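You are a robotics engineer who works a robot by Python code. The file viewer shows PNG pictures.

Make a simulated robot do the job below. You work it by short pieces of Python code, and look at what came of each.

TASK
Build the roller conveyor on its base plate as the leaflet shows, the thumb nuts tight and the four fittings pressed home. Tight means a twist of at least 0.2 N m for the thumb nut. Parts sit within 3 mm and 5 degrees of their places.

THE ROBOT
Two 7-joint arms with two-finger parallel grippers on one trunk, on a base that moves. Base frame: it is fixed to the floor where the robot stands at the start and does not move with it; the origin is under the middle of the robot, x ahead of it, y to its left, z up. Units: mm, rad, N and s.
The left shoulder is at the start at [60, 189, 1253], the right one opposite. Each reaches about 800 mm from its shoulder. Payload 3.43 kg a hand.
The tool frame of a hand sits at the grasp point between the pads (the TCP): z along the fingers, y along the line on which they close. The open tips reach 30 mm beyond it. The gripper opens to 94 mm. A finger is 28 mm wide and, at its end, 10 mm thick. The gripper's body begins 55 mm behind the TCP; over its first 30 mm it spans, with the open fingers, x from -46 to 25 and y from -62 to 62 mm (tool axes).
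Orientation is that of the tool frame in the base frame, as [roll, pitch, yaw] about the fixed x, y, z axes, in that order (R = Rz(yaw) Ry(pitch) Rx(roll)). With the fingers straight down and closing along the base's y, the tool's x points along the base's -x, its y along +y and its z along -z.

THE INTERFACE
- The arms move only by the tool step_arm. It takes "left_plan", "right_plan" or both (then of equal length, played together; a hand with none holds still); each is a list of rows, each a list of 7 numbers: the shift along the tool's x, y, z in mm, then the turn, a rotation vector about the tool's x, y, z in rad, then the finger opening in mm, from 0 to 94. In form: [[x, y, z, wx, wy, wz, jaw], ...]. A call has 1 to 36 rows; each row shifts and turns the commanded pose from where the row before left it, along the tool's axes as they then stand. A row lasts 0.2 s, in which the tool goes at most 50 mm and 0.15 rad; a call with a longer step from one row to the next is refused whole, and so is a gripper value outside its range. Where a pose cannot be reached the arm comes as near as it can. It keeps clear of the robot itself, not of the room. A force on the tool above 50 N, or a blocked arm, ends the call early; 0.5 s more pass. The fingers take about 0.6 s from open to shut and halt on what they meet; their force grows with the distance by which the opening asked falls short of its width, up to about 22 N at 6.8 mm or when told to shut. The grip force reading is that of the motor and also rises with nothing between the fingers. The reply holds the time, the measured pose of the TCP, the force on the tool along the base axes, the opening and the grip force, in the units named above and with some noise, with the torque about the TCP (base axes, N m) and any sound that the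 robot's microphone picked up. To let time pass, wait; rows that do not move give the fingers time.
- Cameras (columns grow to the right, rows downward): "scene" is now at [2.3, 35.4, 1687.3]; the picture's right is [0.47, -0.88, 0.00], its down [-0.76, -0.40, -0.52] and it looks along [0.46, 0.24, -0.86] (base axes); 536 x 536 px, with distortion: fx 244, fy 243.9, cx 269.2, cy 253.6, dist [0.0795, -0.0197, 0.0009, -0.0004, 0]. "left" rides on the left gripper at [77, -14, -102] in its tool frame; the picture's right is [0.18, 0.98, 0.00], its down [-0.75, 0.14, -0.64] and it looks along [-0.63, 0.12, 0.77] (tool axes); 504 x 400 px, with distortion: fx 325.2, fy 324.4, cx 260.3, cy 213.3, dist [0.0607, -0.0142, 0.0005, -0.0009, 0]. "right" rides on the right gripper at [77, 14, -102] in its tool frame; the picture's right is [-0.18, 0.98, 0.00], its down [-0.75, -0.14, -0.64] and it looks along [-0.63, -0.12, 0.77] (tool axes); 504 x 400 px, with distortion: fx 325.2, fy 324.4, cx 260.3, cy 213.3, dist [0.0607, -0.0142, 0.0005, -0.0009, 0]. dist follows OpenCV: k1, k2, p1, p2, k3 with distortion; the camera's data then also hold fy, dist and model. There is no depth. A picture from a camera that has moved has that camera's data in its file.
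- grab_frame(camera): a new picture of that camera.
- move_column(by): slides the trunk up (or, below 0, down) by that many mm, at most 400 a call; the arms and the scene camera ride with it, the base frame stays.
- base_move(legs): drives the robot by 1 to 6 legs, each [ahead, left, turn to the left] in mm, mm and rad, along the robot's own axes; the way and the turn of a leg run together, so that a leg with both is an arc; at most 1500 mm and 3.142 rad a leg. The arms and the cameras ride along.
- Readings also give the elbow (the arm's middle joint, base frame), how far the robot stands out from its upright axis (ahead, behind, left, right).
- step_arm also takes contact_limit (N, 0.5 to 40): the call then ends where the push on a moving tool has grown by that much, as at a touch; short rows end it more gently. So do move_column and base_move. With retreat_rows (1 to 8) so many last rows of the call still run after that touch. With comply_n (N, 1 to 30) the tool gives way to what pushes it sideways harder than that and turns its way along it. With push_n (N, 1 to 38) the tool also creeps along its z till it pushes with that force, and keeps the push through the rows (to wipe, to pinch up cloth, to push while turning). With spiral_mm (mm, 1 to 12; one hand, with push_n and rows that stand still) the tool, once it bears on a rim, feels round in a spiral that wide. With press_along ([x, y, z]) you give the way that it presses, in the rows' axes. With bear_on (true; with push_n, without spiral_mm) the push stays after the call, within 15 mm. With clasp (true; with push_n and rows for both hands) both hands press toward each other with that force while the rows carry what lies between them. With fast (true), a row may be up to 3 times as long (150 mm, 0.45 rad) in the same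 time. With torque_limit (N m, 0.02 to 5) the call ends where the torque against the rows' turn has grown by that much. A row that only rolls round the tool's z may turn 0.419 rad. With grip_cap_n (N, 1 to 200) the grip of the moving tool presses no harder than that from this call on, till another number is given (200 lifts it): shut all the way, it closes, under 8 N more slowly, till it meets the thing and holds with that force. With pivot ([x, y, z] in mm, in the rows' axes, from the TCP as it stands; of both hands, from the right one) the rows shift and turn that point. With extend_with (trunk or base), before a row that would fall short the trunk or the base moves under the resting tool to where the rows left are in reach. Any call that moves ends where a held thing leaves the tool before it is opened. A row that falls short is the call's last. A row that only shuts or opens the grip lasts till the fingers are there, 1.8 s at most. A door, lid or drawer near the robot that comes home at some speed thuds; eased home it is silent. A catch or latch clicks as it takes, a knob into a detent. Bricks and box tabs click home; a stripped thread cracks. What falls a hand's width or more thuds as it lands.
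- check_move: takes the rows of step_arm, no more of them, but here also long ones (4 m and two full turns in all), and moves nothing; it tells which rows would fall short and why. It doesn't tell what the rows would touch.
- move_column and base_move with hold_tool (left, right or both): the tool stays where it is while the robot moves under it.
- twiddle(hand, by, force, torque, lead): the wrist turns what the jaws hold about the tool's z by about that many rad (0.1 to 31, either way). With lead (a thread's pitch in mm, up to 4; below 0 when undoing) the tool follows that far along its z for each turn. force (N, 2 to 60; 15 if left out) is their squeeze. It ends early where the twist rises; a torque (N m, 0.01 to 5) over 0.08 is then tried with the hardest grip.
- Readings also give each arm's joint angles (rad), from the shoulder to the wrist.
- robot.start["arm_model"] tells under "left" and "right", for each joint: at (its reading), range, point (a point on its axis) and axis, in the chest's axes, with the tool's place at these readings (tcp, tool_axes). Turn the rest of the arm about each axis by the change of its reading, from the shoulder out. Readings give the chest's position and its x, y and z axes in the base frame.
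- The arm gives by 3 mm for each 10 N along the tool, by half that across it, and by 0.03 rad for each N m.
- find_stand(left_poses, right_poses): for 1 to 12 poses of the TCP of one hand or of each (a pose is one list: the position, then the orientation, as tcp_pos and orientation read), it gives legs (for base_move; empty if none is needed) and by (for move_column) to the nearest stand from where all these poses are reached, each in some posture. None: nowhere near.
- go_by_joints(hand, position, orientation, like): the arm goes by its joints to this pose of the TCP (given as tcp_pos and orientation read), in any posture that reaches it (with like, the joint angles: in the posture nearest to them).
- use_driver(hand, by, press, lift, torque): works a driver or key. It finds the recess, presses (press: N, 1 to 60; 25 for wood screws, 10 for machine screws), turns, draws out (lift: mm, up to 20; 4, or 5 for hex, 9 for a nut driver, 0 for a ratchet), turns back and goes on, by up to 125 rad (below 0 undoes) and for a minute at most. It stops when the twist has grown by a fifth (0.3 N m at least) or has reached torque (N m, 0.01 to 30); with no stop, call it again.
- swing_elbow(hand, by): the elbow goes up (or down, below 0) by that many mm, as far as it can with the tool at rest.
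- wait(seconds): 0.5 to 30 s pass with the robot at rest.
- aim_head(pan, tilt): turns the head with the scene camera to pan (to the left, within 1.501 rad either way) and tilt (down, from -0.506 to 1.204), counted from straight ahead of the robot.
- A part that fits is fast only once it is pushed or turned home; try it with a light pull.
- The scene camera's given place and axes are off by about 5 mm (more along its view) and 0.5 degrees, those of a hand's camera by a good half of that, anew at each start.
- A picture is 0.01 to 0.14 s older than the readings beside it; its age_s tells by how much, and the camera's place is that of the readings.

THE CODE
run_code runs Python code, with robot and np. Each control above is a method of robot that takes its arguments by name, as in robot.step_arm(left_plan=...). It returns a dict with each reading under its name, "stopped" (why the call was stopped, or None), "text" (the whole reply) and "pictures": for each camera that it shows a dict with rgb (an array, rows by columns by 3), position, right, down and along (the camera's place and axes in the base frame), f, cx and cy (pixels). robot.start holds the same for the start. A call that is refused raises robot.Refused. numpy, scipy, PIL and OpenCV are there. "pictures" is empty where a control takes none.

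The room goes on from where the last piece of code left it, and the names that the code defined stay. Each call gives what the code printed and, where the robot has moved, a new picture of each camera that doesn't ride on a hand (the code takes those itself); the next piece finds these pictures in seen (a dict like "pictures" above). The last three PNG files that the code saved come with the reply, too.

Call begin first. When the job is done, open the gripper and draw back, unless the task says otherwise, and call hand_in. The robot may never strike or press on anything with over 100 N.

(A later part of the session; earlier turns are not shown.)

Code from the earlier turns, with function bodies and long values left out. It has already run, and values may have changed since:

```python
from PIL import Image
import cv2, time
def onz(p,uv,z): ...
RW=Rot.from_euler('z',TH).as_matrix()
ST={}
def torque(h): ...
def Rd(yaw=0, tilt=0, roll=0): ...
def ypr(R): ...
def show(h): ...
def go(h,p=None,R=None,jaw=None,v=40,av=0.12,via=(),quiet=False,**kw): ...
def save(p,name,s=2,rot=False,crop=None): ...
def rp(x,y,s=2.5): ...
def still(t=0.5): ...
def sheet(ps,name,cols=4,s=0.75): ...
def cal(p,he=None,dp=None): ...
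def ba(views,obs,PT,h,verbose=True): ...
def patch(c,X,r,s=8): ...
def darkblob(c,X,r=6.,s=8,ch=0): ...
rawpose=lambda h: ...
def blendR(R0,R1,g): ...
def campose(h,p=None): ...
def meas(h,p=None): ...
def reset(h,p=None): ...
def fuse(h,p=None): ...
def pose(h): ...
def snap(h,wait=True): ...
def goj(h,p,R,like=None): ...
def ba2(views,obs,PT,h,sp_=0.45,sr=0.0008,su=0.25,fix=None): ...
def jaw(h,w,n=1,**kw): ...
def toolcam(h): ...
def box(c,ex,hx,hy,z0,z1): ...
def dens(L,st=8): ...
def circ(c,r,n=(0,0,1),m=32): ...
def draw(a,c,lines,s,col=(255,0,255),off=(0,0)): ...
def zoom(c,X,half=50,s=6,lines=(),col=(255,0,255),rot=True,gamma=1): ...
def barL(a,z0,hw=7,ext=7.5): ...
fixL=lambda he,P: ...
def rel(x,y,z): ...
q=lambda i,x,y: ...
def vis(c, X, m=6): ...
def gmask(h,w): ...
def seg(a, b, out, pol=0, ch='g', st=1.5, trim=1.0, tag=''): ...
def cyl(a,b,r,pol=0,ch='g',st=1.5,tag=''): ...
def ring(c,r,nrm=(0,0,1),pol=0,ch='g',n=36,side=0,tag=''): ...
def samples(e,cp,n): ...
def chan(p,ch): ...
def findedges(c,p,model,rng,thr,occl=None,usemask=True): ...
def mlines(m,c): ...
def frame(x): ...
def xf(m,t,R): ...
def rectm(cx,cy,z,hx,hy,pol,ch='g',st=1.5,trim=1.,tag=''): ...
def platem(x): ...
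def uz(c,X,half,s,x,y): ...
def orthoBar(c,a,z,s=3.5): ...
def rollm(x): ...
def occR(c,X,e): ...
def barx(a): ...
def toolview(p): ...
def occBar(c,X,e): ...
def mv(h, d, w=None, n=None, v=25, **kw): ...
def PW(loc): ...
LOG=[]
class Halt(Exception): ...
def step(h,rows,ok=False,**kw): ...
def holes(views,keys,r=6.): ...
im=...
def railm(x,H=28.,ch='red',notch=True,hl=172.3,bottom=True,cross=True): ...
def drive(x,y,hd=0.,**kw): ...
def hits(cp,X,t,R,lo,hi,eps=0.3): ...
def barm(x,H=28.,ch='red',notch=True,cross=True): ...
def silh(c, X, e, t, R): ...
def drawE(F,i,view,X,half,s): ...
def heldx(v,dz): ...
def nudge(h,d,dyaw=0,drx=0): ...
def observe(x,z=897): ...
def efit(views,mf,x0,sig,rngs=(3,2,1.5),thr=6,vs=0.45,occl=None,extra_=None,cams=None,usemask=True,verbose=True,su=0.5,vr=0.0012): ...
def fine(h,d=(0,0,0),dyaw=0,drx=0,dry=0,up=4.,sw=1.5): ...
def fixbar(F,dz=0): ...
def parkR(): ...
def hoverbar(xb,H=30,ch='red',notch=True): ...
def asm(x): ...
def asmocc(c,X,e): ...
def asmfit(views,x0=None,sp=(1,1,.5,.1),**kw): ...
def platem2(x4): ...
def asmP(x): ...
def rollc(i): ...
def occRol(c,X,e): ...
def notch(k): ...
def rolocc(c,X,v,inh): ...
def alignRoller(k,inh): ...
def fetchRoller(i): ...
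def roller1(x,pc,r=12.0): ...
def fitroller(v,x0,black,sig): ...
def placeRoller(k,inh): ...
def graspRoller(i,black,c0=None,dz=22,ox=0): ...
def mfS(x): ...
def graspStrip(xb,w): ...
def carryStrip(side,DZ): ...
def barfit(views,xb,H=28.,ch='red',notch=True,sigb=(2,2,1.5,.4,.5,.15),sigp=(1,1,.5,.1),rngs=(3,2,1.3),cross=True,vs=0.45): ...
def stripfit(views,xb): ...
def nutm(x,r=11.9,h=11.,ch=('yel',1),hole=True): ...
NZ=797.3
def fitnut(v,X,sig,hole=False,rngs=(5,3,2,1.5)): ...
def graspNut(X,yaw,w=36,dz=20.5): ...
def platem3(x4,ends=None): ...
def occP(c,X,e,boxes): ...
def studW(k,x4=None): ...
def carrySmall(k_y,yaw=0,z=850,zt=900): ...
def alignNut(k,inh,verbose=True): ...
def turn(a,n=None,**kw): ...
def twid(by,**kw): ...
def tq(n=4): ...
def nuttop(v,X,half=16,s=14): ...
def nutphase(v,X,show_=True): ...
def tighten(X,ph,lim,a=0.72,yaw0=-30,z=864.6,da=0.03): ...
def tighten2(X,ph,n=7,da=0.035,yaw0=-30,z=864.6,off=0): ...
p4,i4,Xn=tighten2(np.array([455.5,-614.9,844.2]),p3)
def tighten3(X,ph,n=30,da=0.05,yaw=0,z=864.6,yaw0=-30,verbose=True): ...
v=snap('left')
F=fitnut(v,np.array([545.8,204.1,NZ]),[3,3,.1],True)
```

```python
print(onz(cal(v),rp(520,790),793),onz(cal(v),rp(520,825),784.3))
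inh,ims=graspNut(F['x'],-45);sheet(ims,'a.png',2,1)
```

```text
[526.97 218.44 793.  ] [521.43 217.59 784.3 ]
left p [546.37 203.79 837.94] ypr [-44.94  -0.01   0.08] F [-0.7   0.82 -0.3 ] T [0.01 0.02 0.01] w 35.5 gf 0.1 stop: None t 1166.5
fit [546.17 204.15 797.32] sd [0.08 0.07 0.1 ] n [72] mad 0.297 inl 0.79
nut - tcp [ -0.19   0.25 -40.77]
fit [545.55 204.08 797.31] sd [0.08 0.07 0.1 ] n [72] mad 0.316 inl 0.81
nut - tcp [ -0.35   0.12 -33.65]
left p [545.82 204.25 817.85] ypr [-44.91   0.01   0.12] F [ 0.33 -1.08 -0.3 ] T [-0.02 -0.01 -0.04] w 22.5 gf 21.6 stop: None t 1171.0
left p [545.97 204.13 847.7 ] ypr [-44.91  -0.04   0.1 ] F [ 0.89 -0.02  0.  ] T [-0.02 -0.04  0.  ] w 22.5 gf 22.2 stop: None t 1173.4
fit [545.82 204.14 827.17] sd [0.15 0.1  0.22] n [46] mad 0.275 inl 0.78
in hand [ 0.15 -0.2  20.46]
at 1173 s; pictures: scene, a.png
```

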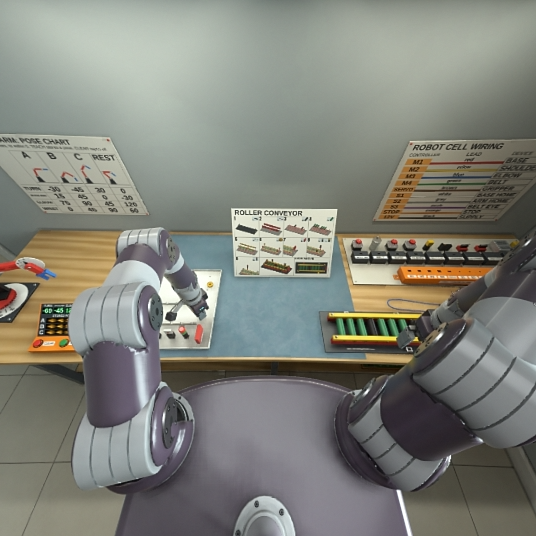

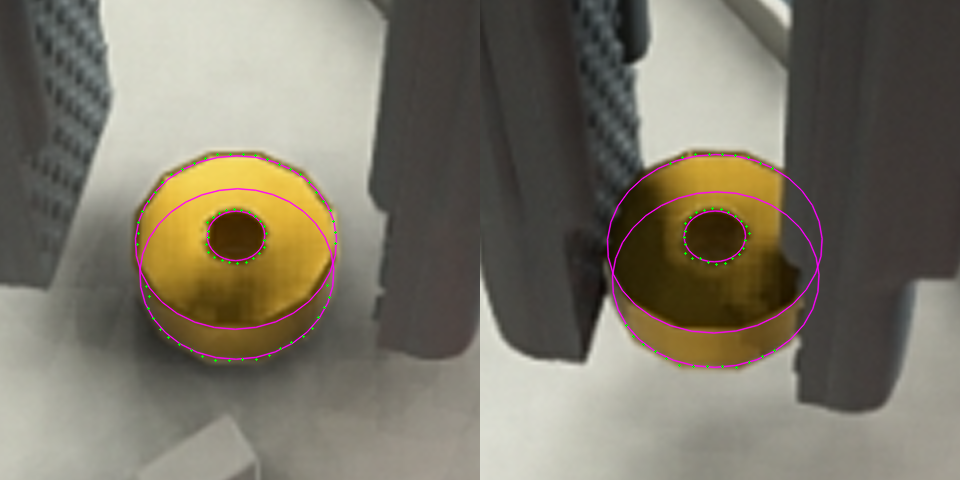

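```python
k='BR';S=studW(k);print(S)
carrySmall(S[1],0)
go('left',S+[0,0,inh[2]+13+24],Rd(0),v=15,via=[((S[0],S[1],900),Rd(0))])
e,F=alignNut(k,inh)
v=snap('left');t,R=v['tcpc'];F2=fitnut(v,t+R@inh,[1,.3,.25],True,(3,2,1.5));print('in hand',R.T@(F2['x']-t))
Image.fromarray(drawE(F,0,None,S,(200,150),3)).save('a.png')
```

```text
[ 539.52 -614.99  843.83]
base [  61.67 -409.13] -0.4 None 1178.4
base [  55.13 -499.84] 0.4 None 1182.1
left p [ 539.68 -616.29  901.27] ypr [ 0.21 -0.03 -0.02] F [0.6  0.93 0.1 ] T [-0.    0.01  0.01] w 22.5 gf 22.1 stop: None t 1187.3
fit [ 496.17 -452.58  789.54    0.06] sd [0.19 0.04 0.32 0.05] n [144] mad 0.193 inl 0.81
stud - nut bottom [ -1.18   1.48 -23.36]
fit [ 539.42 -616.68  880.91] sd [0.17 0.1  0.23] n [43] mad 0.311 inl 0.77
in hand [ 0.24 -0.23 20.34]
at 1188 s; pictures: scene, a.png
```

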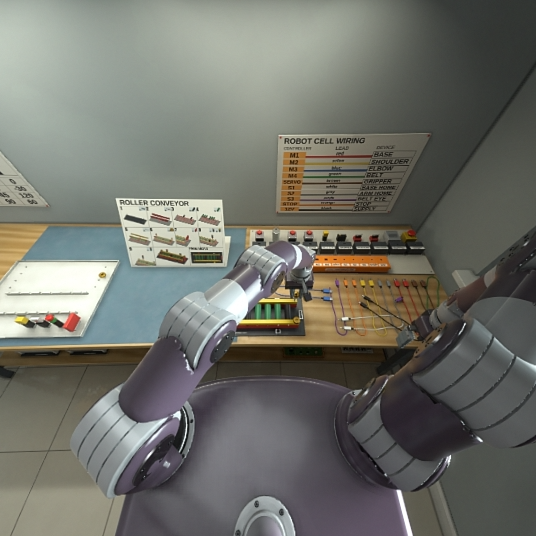

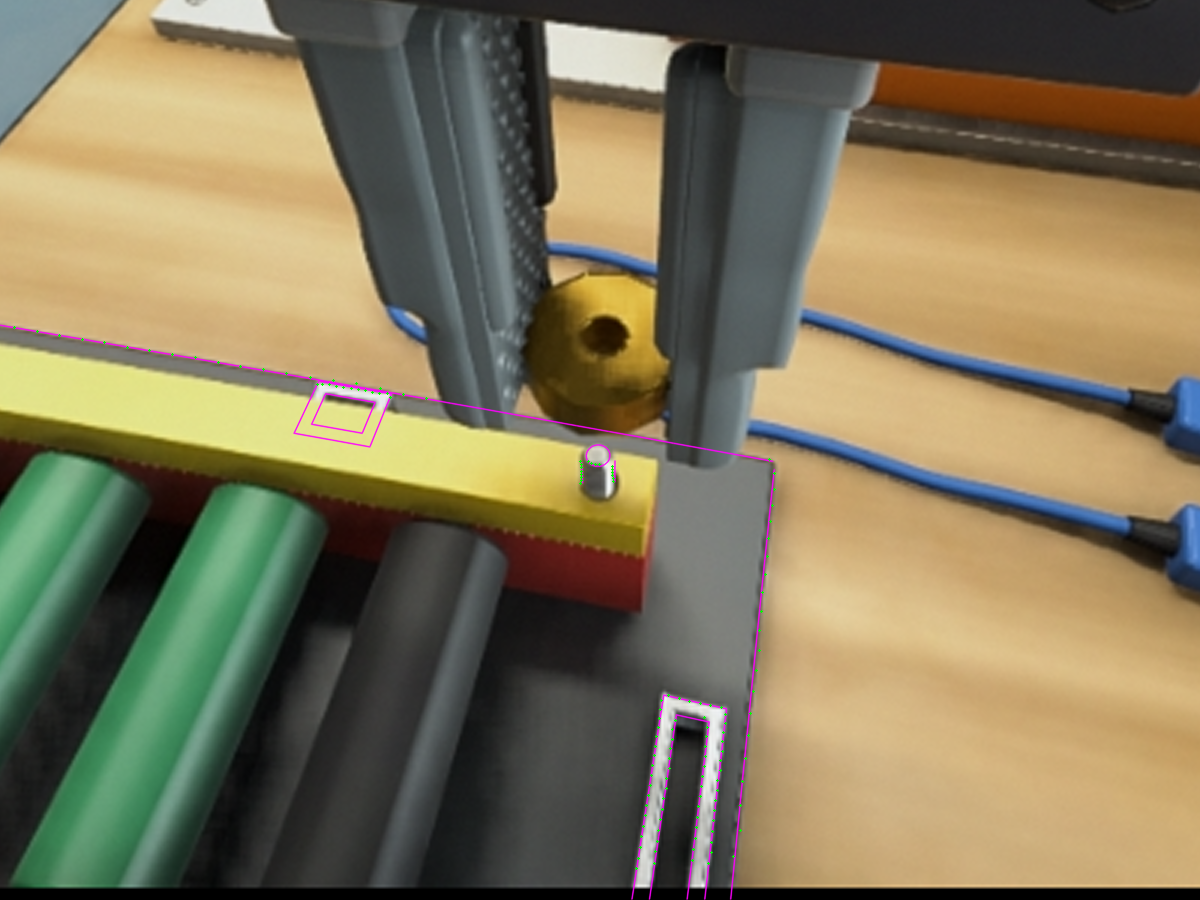

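```python
inh=(inh+R.T@(F2['x']-t))/2
mv('left',[-0.9,1.48,-13]);e,F=alignNut(k,inh);show('left')
Image.fromarray(drawE(F,0,None,S,(120,100),4)).save('a.png')
```

```text
fit [ 496.53 -452.73  789.12    0.09] sd [0.26 0.04 0.4  0.06] n [126] mad 0.203 inl 0.92
stud - nut bottom [ -0.21  -0.35 -11.  ]
left p [ 539.07 -614.76  888.37] ypr [ 0.29  0.01 -0.02] F [-0.94  0.15 -0.9 ] T [ 0.03 -0.03 -0.02] w 22.5 gf 21.9 stop: None t 1189.5
at 1189 s; pictures: scene, a.png
```

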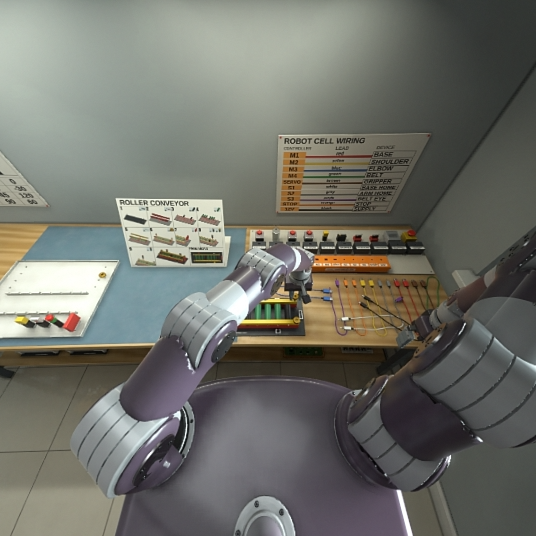

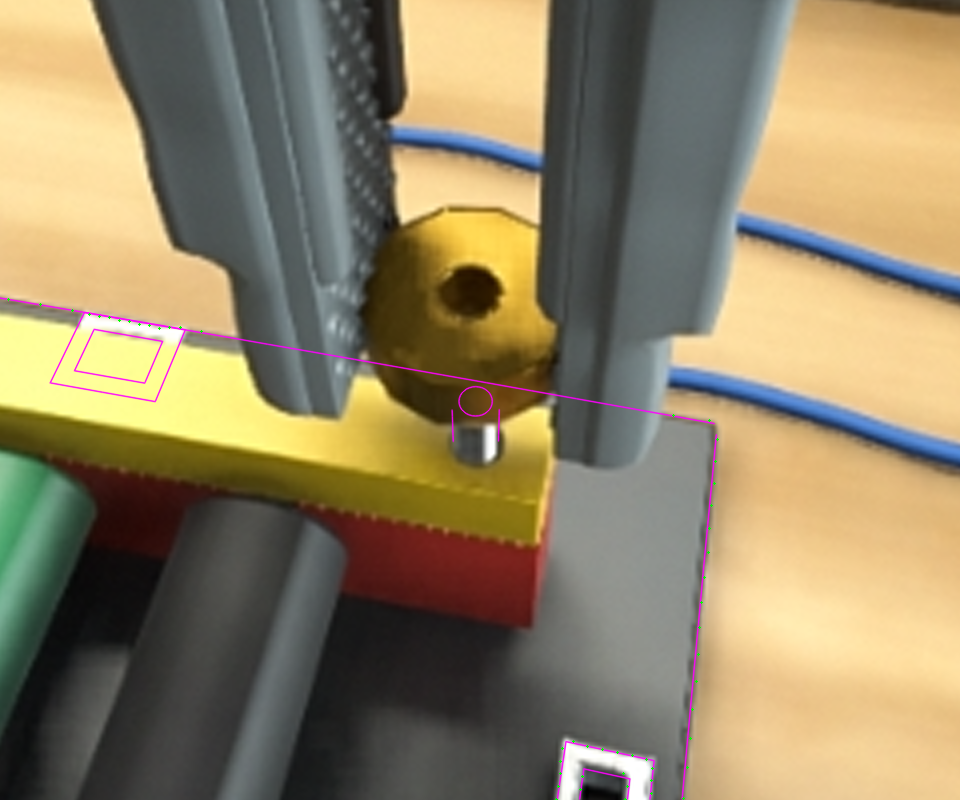

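```python
def lowerNut(e):
    z0=pose('left')[0][2];ztop=z0+e[2]
    mv('left',[e[0],e[1],e[2]+3]);
    r=mv('left',[0,0,-9],v=1.0,contact_limit=3)
    if not r['stopped']: r=mv('left',[0,0,-5],v=0.5,contact_limit=3)
    still();show('left');print('depth on stud',ztop-pose('left')[0][2],r['stopped'],ST['left_mean force'])
    return ztop-pose('left')[0][2]
d=lowerNut(e)
v=snap('left');t,R=v['tcpc'];F2=fitnut(v,t+R@inh,[1,.3,.25],True,(3,2,1.5));print('in hand',R.T@(F2['x']-t))
Image.fromarray(drawE(F2,0,None,F2['x'],(80,70),5)).save('a.png')
```

```text
>> stopped in row 6 (left hand): the force on the tool changed by as much as was asked; the commanded pose now lies on the row's line, as far along as the tool got
left p [ 539.63 -614.7   869.82] ypr [0.36 0.04 0.05] F [0.09 0.18 0.2 ] T [ 0.01 -0.05  0.01] w 22.5 gf 22.5 stop: None t 1194.5
depth on stud 7.549802623356641 stopped in row 6 (left hand): the force on the tool changed by as much as was asked; the commanded pose now lies on the row's line, as far along as the tool got [0.45, 0.2, -0.22]
fit [ 539.34 -614.94  849.41] sd [0.2  0.1  0.24] n [33] mad 0.307 inl 0.76
in hand [ 0.31 -0.27 20.4 ]
at 1195 s; pictures: scene, a.png
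```

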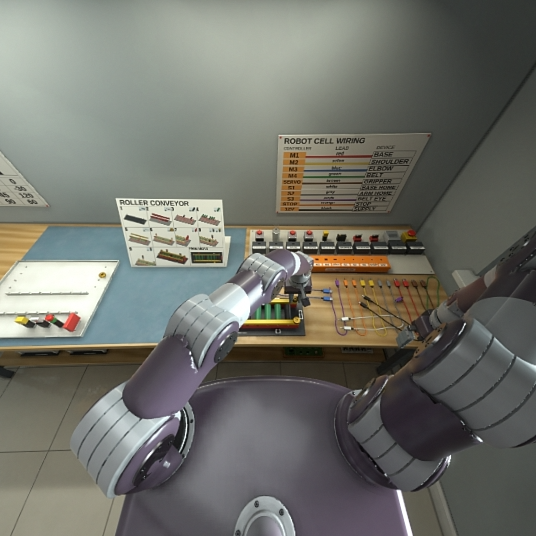

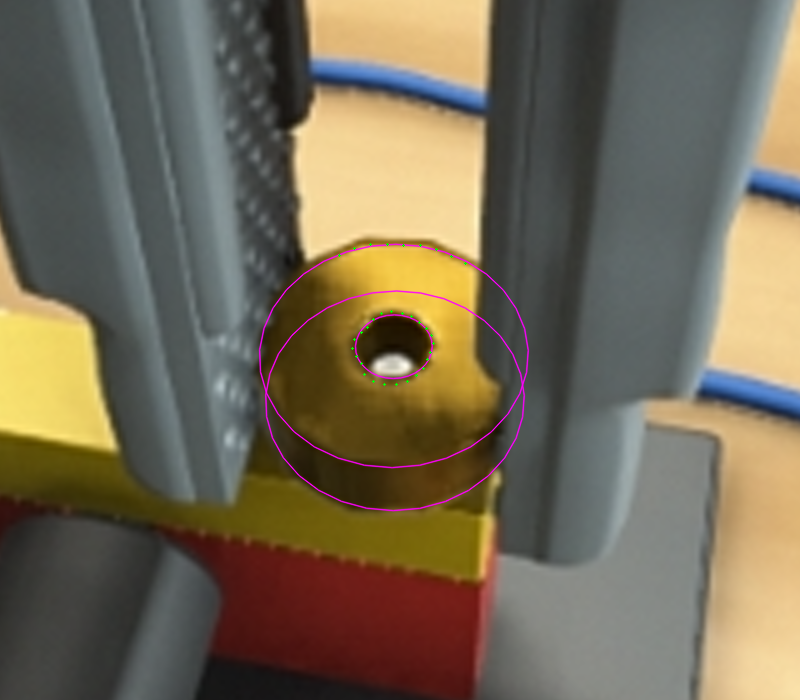

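```python
def startNut(k):
    S=studW(k)
    r=step('left',[[0,0,0,0,0,0.244,0]]*9,push_n=2.5,torque_limit=0.15);show('left');print(ST['left_joint angles'])
    jaw('left',34);reset('left');z=pose('left')[0][2]
    go('left',[S[0],S[1],z+0.5],Rd(0),av=0.14)
    v=snap('left');F=fitnut(v,[S[0],S[1],z-20.4],[1.5,1.5,1.],True,(3,2,1.5));d=F['x']-v['tcpc'][0];print('nut - tcp',d,'above stud top',F['x'][2]-S[2])
    return F,d
F,d=startNut(k);Image.fromarray(drawE(F,0,None,F['x'],(80,70),5)).save('a.png')
```

```text
left p [ 539.62 -614.73  868.97] ypr [-125.87    0.04    0.02] F [ 0.18 -0.09  3.6 ] T [-0.02  0.02  0.01] w 22.5 gf 22.0 stop: None t 1197.3
[-0.62, 1.314, 0.298, 0.782, 0.003, 0.745, -1.581]
left p [ 539.85 -614.77  868.13] ypr [0.12 0.   0.06] F [-0.4  0.1 -0.6] T [0.   0.01 0.01] w 34.6 gf 0.1 stop: None t 1201.6
fit [ 540.24 -614.79  848.09] sd [0.42 0.11 0.56] n [58] mad 0.403 inl 0.64
nut - tcp [  0.38  -0.02 -20.05] above stud top 4.253001748949373
at 1202 s; pictures: scene, a.png
```

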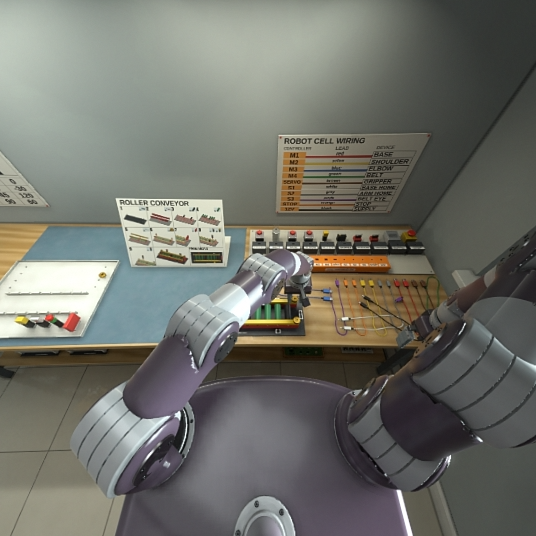

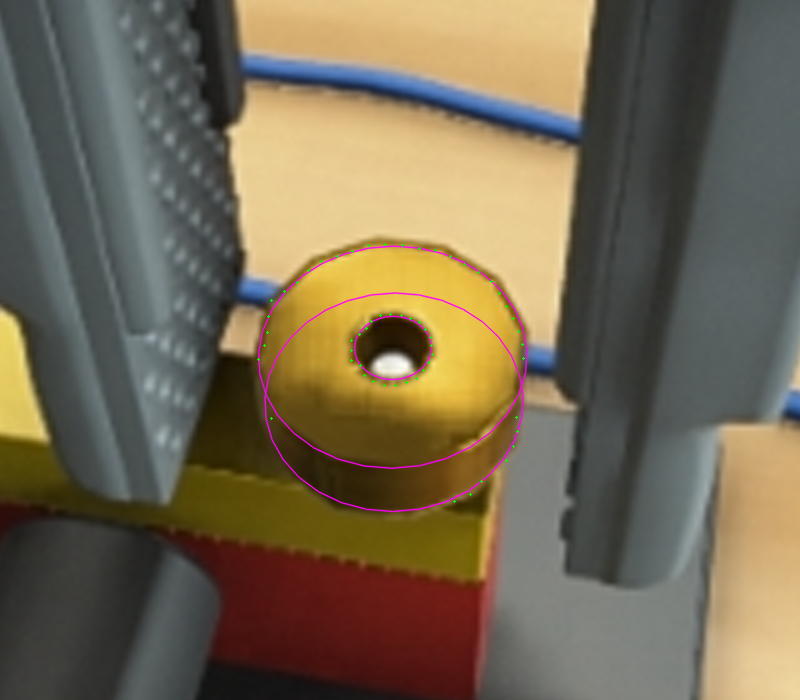

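```python
mv('left',[0.2,0,0.3])
r=twid(30,force=15,torque=0.25,lead=1.0);print(r['text'][r['text'].find('head pan'):])
go('left',[S[0],S[1],S[2]+20.8],Rd(0),av=0.14)
v=snap('left');F=fitnut(v,S+[0,0,.3],[1.5,1.5,.6],True,(3,2,1.5));print(F['x']-S);ph,im=nutphase(v,F['x'])
sheet([cv2.resize(drawE(F,0,None,F['x'],(60,60),5),(448,448)),im],'a.png',2,1)
```

```text
>> fingers rolled: 21.991 | strokes: 8
left p [ 539.4  -614.36  865.13] ypr [179.15   0.36  -0.21] F [-0.26  0.36 -0.5 ] T [-0.    0.01  0.  ] w 37.7 gf 0.0 stop: None t 1267.8
[-0.621, 1.335, 0.276, 0.784, 0.002, 0.75, -2.538]
head pan, tilt: [0.002, 0.902]
fingers rolled: 21.991
strokes: 8
  >> left hand out of reach, approached as far as the arm can: row 4 (row 4: joint 7 at its end (1 is at the shoulder); short by 1.0 mm and 0.07 rad)
   (pose re-synced)
left p [ 538.9  -614.26  865.42] ypr [151.84   0.6    0.07] F [-0.48  0.59 -0.4 ] T [-0.02  0.   -0.02] w 37.7 gf 0.1 stop: None t 1269.2
Traceback (most recent call last):
  File "code132", line 3, in <module>
    go('left',[S[0],S[1],S[2]+20.8],Rd(0),av=0.14)
    ~~^^^^^^^^^^^^^^^^^^^^^^^^^^^^^^^^^^^^^^^^^^^^
  File "code4", line 54, in go
    r=step(h,rows[i:i+36],**kw)
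  File "code44", line 11, in step
    if 'out of reach' in r['text'] and not ok: show(h);raise Halt('reach')
                                                       ^^^^^^^^^^^^^^^^^^^
Halt: reach
at 1269 s; pictures: scene
```

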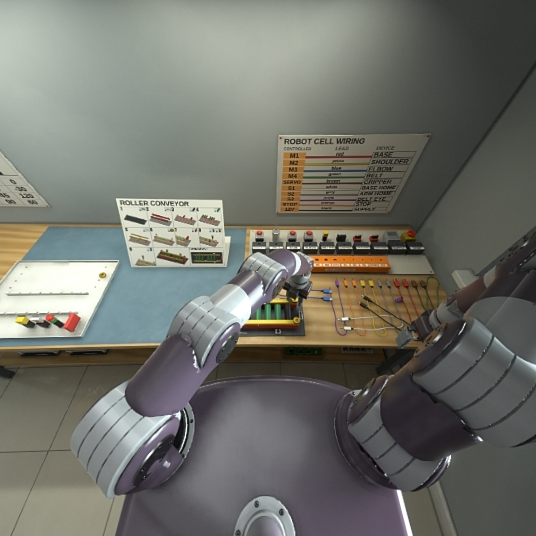

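```python
def unwind(S,z=None,yaw=0):
    reset('left');q7=ST['left_joint angles'][6];z=z or pose('left')[0][2]
    y=ypr(pose('left')[1])[0]
    if q7<-1.0 and y>0: y-=360
    n=int(np.ceil(abs(y-yaw)/80))+0
    via=[([S[0],S[1],z],Rd(y+(yaw-y)*i/n)) for i in range(1,n)]
    go('left',[S[0],S[1],z],Rd(yaw),via=via,av=0.14,jaw=35)
unwind(S,S[2]+21)
v=snap('left');F=fitnut(v,S+[0,0,.6],[.7,.7,.8],True,(3,2,1.5));print(F['x']-S,F['x']-v['tcpc'][0]);ph,im=nutphase(v,F['x'])
sheet([cv2.resize(drawE(F,0,None,F['x'],(60,60),5),(448,448)),im],'a.png',2,1)
```

```text
(pose re-synced)
left p [ 539.92 -616.62  863.91] ypr [0.39 0.41 0.26] F [-0.99 -0.38 -0.1 ] T [ 0.    0.01 -0.01] w 34.6 gf 0.1 stop: None t 1275.0
fit [ 539.74 -614.99  844.45] sd [0.35 0.1  0.48] n [53] mad 0.334 inl 0.85
[ 0.22 -0.01  0.62] [ -0.03   1.51 -19.57]
phase 7.8 amp 0.36 [ 0.28  0.17 12.46]
at 1276 s; pictures: scene, a.png
```

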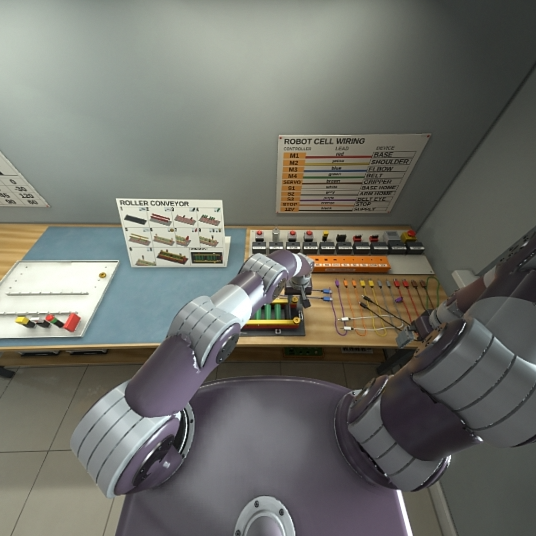

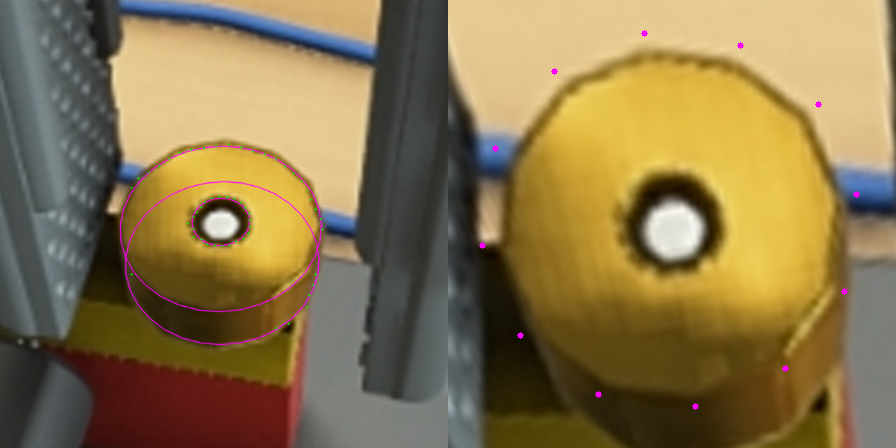

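```python
def tightenSteps(S,yaw=60,n=75,goal=0.30,z=None):
    z=z or S[2]+20.8
    go('left',[S[0],S[1],z],Rd(yaw),av=0.14,quiet=True,jaw=35)
    v=snap('left');F=fitnut(v,S+[0,0,.4],[.7,.7,.3],True,(3,2,1.5));d=F['x']-v['tcpc'][0];print('nut - tcp',d)
    assert np.abs(d[:2]).max()<2.5
    mv('left',[d[0],d[1],d[2]+20.3])
    jaw('left',0,grip_cap_n=200);still();print('w',ST['left_gripper_width'],ST['left_mean force']);L=[];a=0;done=False
    for i in range(n):
        da=0.05 if (L and max(l[1] for l in L[-3:])>0.12) else 0.09
        if ST['left_joint angles'][6]-da<-2.6: break
        step('left',[[0,0,0,0,0,da,0]]);a+=da;T=torque('left');Fo=RW.T@np.array(ST['left_force']);L.append((np.degrees(a),T[2],ST['left_gripper_width'],np.linalg.norm(Fo)))
        if len(L)>=4 and np.mean([l[1] for l in L[-4:]])>=goal: done=True;break
        if T[2]>0.42 or np.linalg.norm(Fo)>10: break
    print(' | '.join('%.0f %.2f w%.1f f%.0f'%l for l in L));print('done',done,[l[2][l[2].find('sound'):][:80] for l in LOG[-len(L):] if 'sound' in l[2]])
    jaw('left',35);reset('left')
    return done
ok=tightenSteps(S);unwind(S,S[2]+21)
v=snap('left');F=fitnut(v,S+[0,0,.6],[.7,.7,.8],True,(3,2,1.5));print(F['x']-S);Image.fromarray(drawE(F,0,None,F['x'],(80,70),5)).save('a.png')
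```

```text
fit [ 539.96 -615.67  844.3 ] sd [0.1  0.2  0.27] n [54] mad 0.623 inl 0.48
nut - tcp [  1.1   -0.69 -20.31]
w 23.7 [-2.87, -0.19, 0.13]
   (pose re-synced)
   (pose re-synced)
5 0.06 w23.7 f3 | 10 -0.03 w23.5 f3 | 15 0.00 w22.8 f3 | 21 0.08 w22.6 f1 | 26 0.04 w22.6 f4 | 31 0.08 w22.6 f2 | 36 0.06 w22.6 f1 | 41 0.09 w22.6 f2 | 46 0.08 w22.6 f2 | 52 0.08 w22.4 f4 | 57 0.11 w22.4 f4 | 62 0.06 w22.4 f4 | 67 0.09 w22.4 f2 | 72 0.09 w22.4 f2 | 77 0.12 w22.4 f4 | 83 -0.02 w22.4 f1 | 88 0.17 w22.4 f3 | 91 0.04 w22.4 f3 | 93 0.15 w22.4 f2 | 96 0.16 w22.4 f3 | 99 0.15 w22.4 f4 | 102 0.17 w22.4 f3 | 105 0.18 w22.4 f3 | 108 0.12 w22.4 f3 | 111 0.13 w22.5 f3 | 113 0.14 w22.3 f3 | 116 0.19 w22.3 f4 | 119 0.15 w22.3 f4 | 122 0.17 w22.3 f4 | 125 0.16 w22.3 f3 | 128 0.16 w22.3 f4 | 131 0.24 w22.3 f4 | 133 0.08 w22.3 f1 | 136 0.19 w22.3 f1 | 139 0.21 w22.3 f3 | 142 0.21 w22.3 f4 | 145 0.22 w22.5 f3 | 148 0.22 w22.5 f4 | 151 0.21 w22.5 f4 | 154 0.25 w22.5 f4 | 156 0.22 w22.5 f3 | 159 0.21 w22.5 f2 | 162 0.23 w22.5 f4 | 165 0.23 w22.5 f3 | 168 0.23 w22.5 f4 | 171 0.19 w22.5 f3 | 174 0.26 w22.5 f3 | 176 0.21 w22.5 f3 | 179 0.25 w22.5 f4 | 182 0.22 w22.5 f3 | 185 0.27 w22.5 f1 | 188 0.21 w22.5 f2 | 191 0.33 w22.5 f2 | 194 0.27 w22.5 f1 | 197 0.28 w22.5 f2 | 199 0.30 w22.5 f1 | 202 0.30 w22.5 f2 | 205 0.33 w22.5 f4
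done True []
left p [ 539.51 -615.33  865.33] ypr [ 0.04 -0.07 -0.29] F [-0.9 -0.2  0.4] T [ 0.04 -0.02 -0.01] w 34.4 gf 0.0 stop: None t 1315.1
fit [ 539.86 -615.05  844.51] sd [0.33 0.09 0.46] n [58] mad 0.384 inl 0.76
[ 0.34 -0.06  0.67]
at 1316 s; pictures: scene, a.png
```

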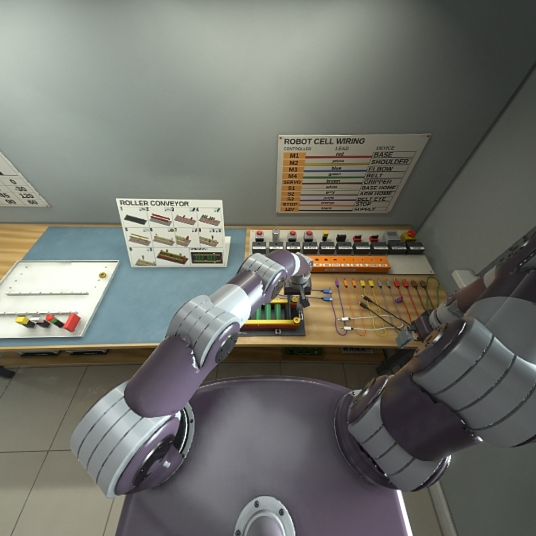

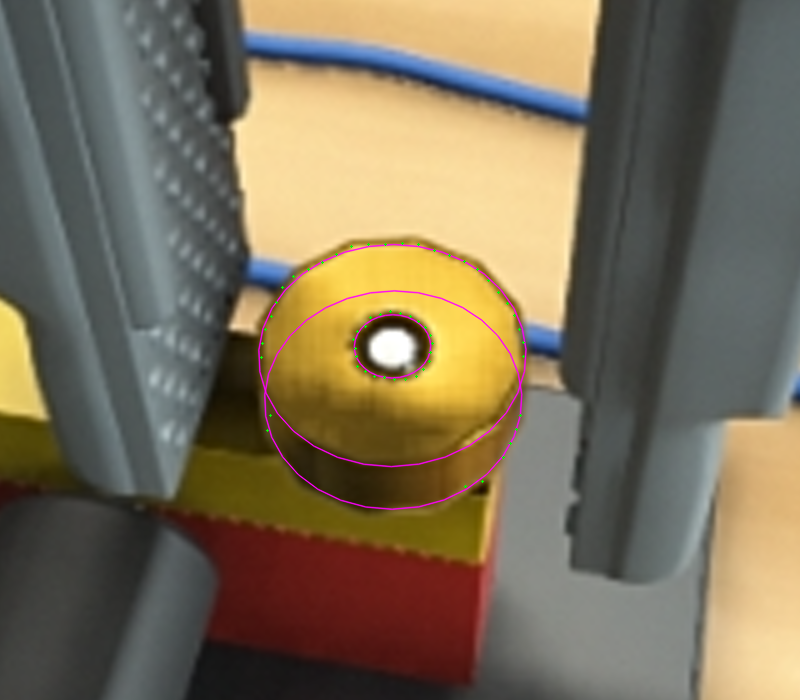

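```python
def leavePlate():
    mv('left',[0,0,60],v=15);go('left',rel(430,245,950),Rd(0),jaw=36,quiet=True)
leavePlate();drive(160,-50)
go('left',(696,192,900),Rd(-90),jaw=36,via=[((620,200,930),Rd(-90))]);print(ST['left_joint angles'])
v=snap('left');save(v,'a.png',2.5,True)
F=fitnut(v,np.array([696,192,NZ]),[4,4,.1],True,(8,5,3,2,1.5));print(F['x']);Image.fromarray(drawE(F,0,None,F['x'],(80,70),5)).save('b.png')
```

```text
base [164.48 -50.39] -0.46 None 1322.9
left p [695.91 192.04 899.17] ypr [-89.92  -0.08  -0.22] F [-0.38  0.99  0.2 ] T [ 0.04 -0.    0.  ] w 35.6 gf 0.1 stop: None t 1326.6
[0.113, 1.054, 0.405, 1.126, -0.003, 0.56, -1.676]
fit [693.49 195.86 797.29] sd [0.09 0.08 0.1 ] n [71] mad 0.249 inl 0.72
[693.49 195.86 797.29]
at 1327 s; pictures: scene, a.png, b.png
```

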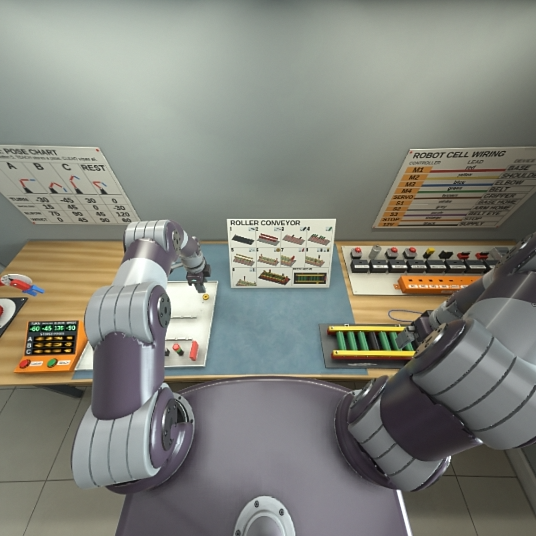

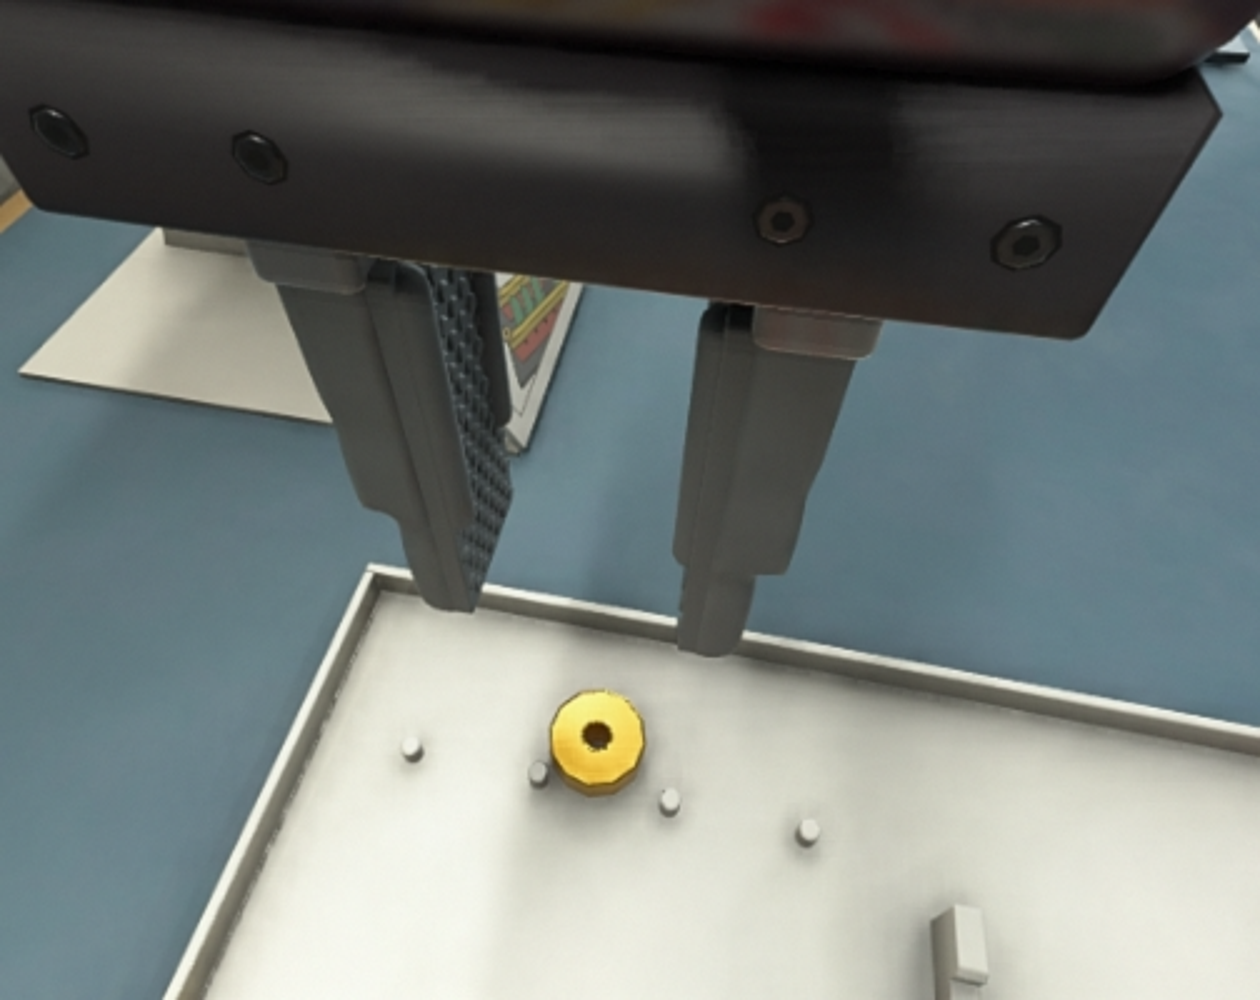

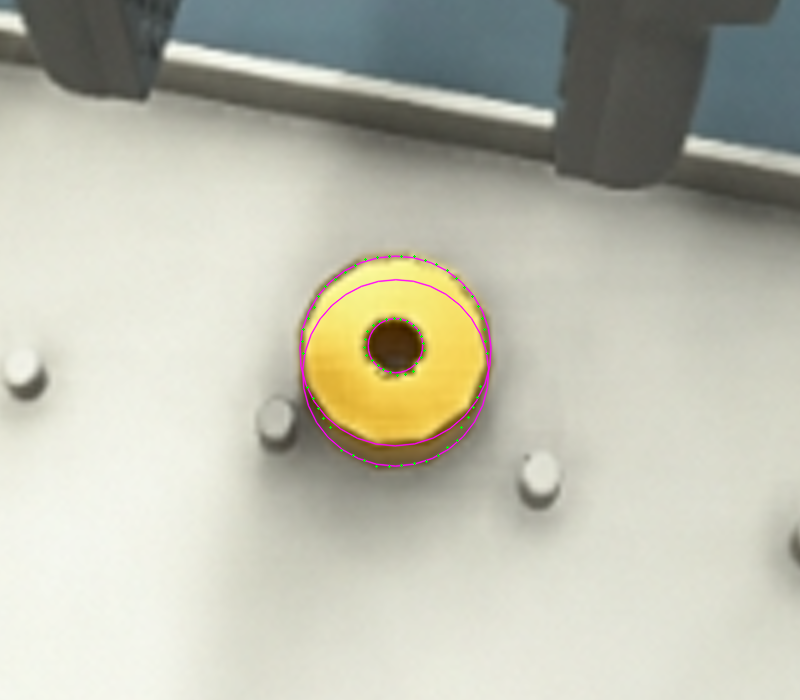

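```python
cv_=cal(v)
for u in [(412,746),(538,772),(669,799),(807,830)]:
    print(onz(cv_,rp(*u),789.5),onz(cv_,rp(u[0]+1,u[1]+7),784.3))
print(onz(cv_,rp(600,605),793.5),onz(cv_,rp(900,672),793.5))
```

```text
[740.87 204.73 789.5 ] [741.54 204.77 784.3 ]
[707.18 205.07 789.5 ] [707.23 205.07 784.3 ]
[673.51 205.18 789.5 ] [672.94 205.15 784.3 ]
[639.66 205.67 789.5 ] [638.44 205.6  784.3 ]
[700.65 157.06 793.5 ] [617.02 161.22 793.5 ]
at 1327 s; pictures: none, as the robot has not moved
```

```python
inh,ims=graspNut(F['x'],8,w=34,dz=22.5);sheet(ims,'a.png',2,1)
```

```text
left p [693.52 195.25 837.41] ypr [7.93 0.15 0.04] F [-0.4   0.32  0.6 ] T [-0.05  0.01  0.  ] w 34.4 gf 0.0 stop: None t 1331.2
fit [692.96 195.54 797.3 ] sd [0.08 0.06 0.1 ] n [72] mad 0.207 inl 0.86
nut - tcp [ -0.52   0.39 -40.13]
fit [693.15 194.93 797.31] sd [0.08 0.06 0.1 ] n [72] mad 0.21 inl 0.88
nut - tcp [  0.7   -0.65 -33.92]
left p [693.65 195.05 819.99] ypr [7.82 0.26 0.06] F [-0.27 -0.08  0.4 ] T [-0.   -0.01 -0.02] w 23.8 gf 22.2 stop: None t 1335.4
left p [693.53 194.96 849.88] ypr [7.83 0.23 0.06] F [-0.01 -0.45  0.1 ] T [-0.    0.01  0.  ] w 23.8 gf 22.5 stop: None t 1337.9
fit [692.58 194.71 827.08] sd [0.15 0.09 0.23] n [49] mad 0.206 inl 0.78
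in hand [ 1.08 -0.1  22.67]
at 1338 s; pictures: scene, a.png
```

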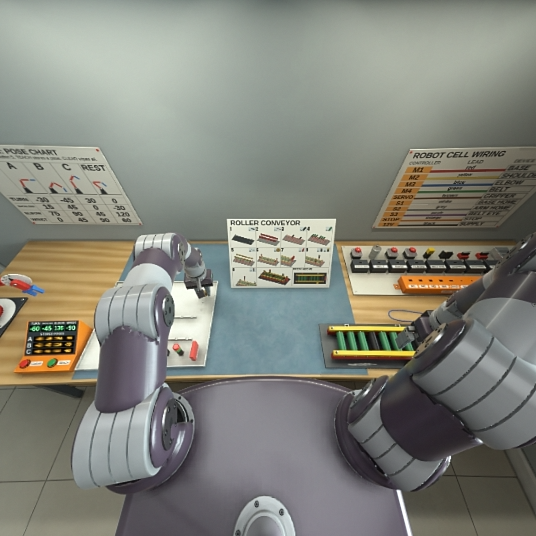

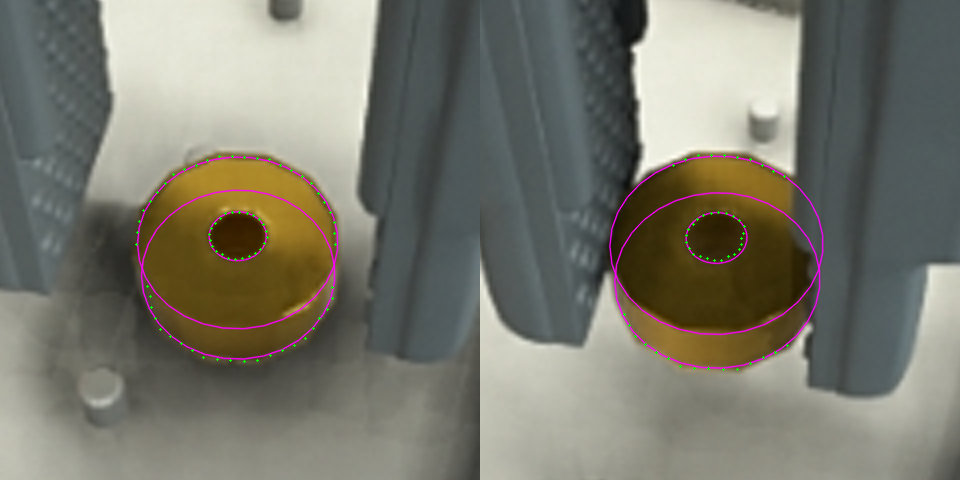

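```python
def hoverNut(k,inh):
    S=studW(k);carrySmall(S[1],0)
    go('left',S+[inh[0],-inh[1],inh[2]+13+24],Rd(0),v=15,via=[((S[0],S[1],905),Rd(0))])
    v=snap('left');t,R=v['tcpc'];F2=fitnut(v,t+R@inh,[1.5,.3,.25],True,(3,2,1.5));i2=R.T@(F2['x']-t);print('in hand',inh,i2)
    inh=(inh+i2)/2 if np.linalg.norm(inh-i2)<0.6 else i2
    e,F=alignNut(k,inh);a=drawE(F,0,None,S,(160,130),2)
    assert np.abs(e[:2]).max()<4
    mv('left',[e[0],e[1],e[2]+11]);e,F=alignNut(k,inh);show('left')
    sheet([a,drawE(F,0,None,S,(80,65),4),drawE(F2,0,None,F2['x'],(80,65),4)],'a.png',3,1)
    return S,inh,e
k='BL';S,inh,e=hoverNut(k,inh)
```

```text
base [  61.69 -401.8 ] -0.06 None 1342.7
left p [ 540.24 -290.43  905.35] ypr [ 0.06 -0.08  0.01] F [ 0.8  -0.42  0.7 ] T [-0.01  0.    0.04] w 23.8 gf 22.3 stop: None t 1347.0
fit [ 539.32 -290.56  882.67] sd [0.16 0.08 0.23] n [49] mad 0.178 inl 0.86
in hand [ 1.08 -0.1  22.67] [ 1.06 -0.07 22.63]
fit [ 497.57 -452.46  788.77    0.08] sd [0.19 0.1  0.32 0.07] n [69] mad 0.133 inl 0.91
stud - nut bottom [  0.07   0.1  -23.96]
fit [ 496.94 -452.7   788.94    0.11] sd [0.24 0.13 0.4  0.08] n [48] mad 0.106 inl 0.98
stud - nut bottom [ -1.04  -0.28 -11.43]
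left p [ 540.55 -290.31  892.7 ] ypr [ 0.07 -0.01  0.01] F [ 0.22 -0.23  0.  ] T [ 0.01 -0.02 -0.01] w 23.8 gf 21.7 stop: None t 1349.1
at 1349 s; pictures: scene, a.png
```

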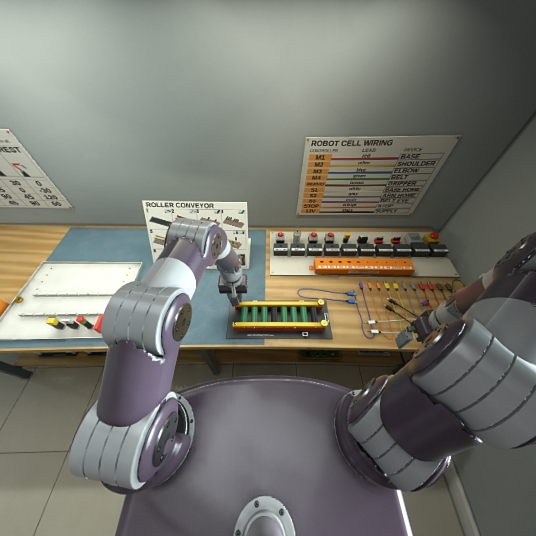

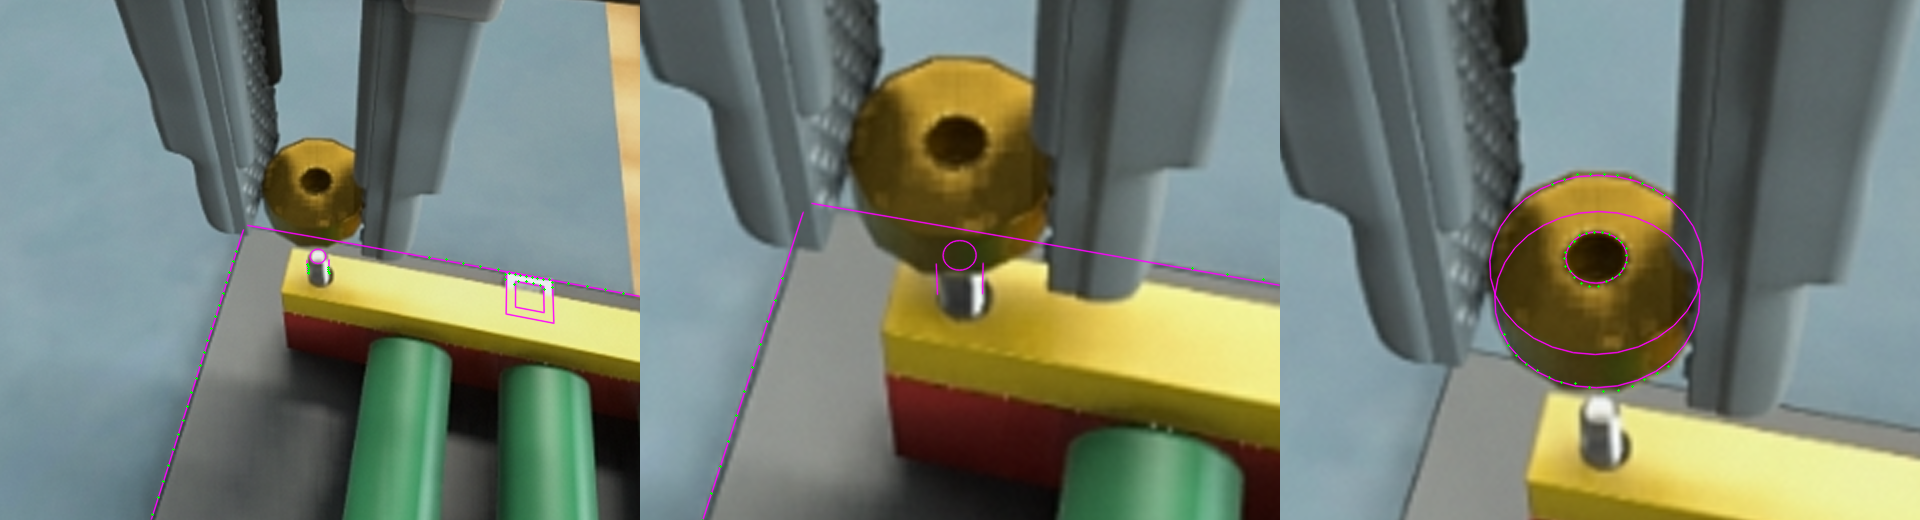

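```python
mv('left',[0.8*e[0],0.8*e[1],-4]);e,F=alignNut(k,inh)
assert np.abs(e[:2]).max()<1.0
e[:2]*=0.7
d=lowerNut(e)
v=snap('left');t,R=v['tcpc'];F2=fitnut(v,t+R@inh,[1,.3,.25],True,(3,2,1.5));print('in hand',R.T@(F2['x']-t))
Image.fromarray(drawE(F2,0,None,F2['x'],(80,70),5)).save('a.png')
```

```text
fit [ 496.93 -452.31  788.93    0.13] sd [0.24 0.12 0.38 0.08] n [48] mad 0.119 inl 0.98
stud - nut bottom [ 0.22  0.64 -7.67]
  >> stopped in row 8 (left hand): the force on the tool changed by as much as was asked; the commanded pose now lies on the row's line, as far along as the tool got
left p [ 539.74 -291.16  873.44] ypr [0.09 0.19 0.12] F [ 0.17 -0.32  0.  ] T [ 0.02 -0.    0.05] w 23.8 gf 22.2 stop: None t 1355.2
depth on stud 7.827792353837367 stopped in row 8 (left hand): the force on the tool changed by as much as was asked; the commanded pose now lies on the row's line, as far along as the tool got [1.28, -0.48, -0.3]
fit [ 538.83 -291.31  850.8 ] sd [0.19 0.08 0.24] n [36] mad 0.157 inl 0.78
in hand [ 0.98 -0.2  22.64]
at 1356 s; pictures: scene, a.png
```

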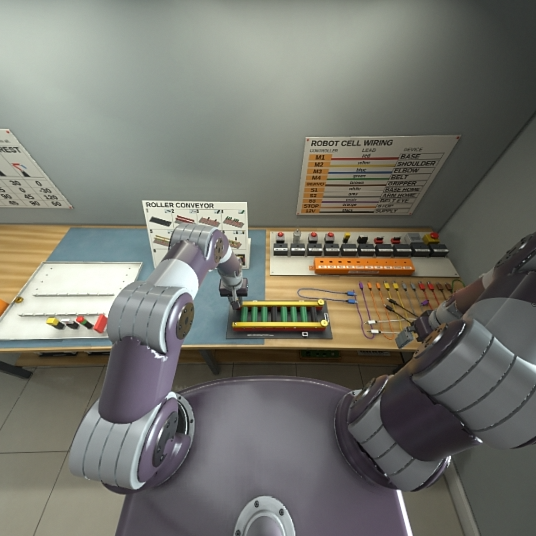

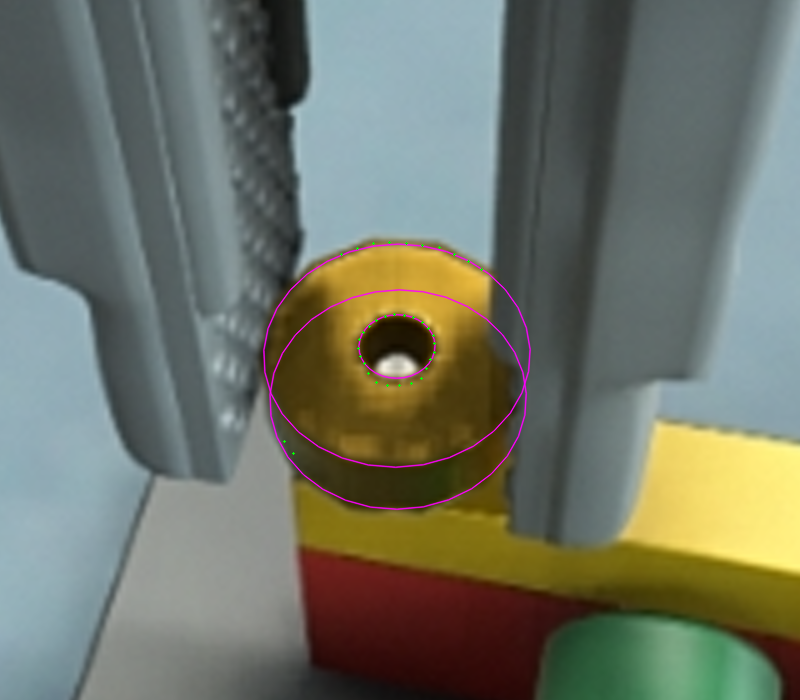

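```python
def startNut(k,inh):
    S=studW(k)
    r=step('left',[[0,0,0,0,0,0.244,0]]*9,push_n=2.5,torque_limit=0.15,pivot=[float(inh[0]),float(inh[1]),0.]);show('left');print(ST['left_joint angles'])
    jaw('left',34);reset('left');z=S[2]+4.3+20.6
    go('left',[S[0],S[1],z],Rd(0),av=0.14)
    v=snap('left');F=fitnut(v,[S[0],S[1],S[2]+4.3],[1.,1.,.8],True,(3,2,1.5));d=F['x']-v['tcpc'][0];print('nut - tcp',d,'above stud top',F['x'][2]-S[2])
    return F,d
F,d=startNut(k,inh);Image.fromarray(drawE(F,0,None,F['x'],(80,70),5)).save('a.png')
```

```text
left p [ 539.03 -291.62  873.26] ypr [-125.94   -0.43    0.08] F [3.37 0.6  1.7 ] T [0.08 0.02 0.04] w 23.8 gf 22.1 stop: None t 1357.9
[-0.192, 0.969, 0.548, 1.258, -0.014, 0.36, -1.997]
left p [ 539.34 -291.    871.01] ypr [ 0.06 -0.32  0.04] F [-0.37 -0.48  0.  ] T [-0.01 -0.02  0.01] w 33.7 gf 0.1 stop: None t 1362.1
fit [ 538.45 -290.2   850.24] sd [0.4  0.11 0.55] n [53] mad 0.307 inl 0.72
nut - tcp [ -0.93   0.83 -20.77] above stud top 4.363566302241111
at 1363 s; pictures: scene, a.png
```

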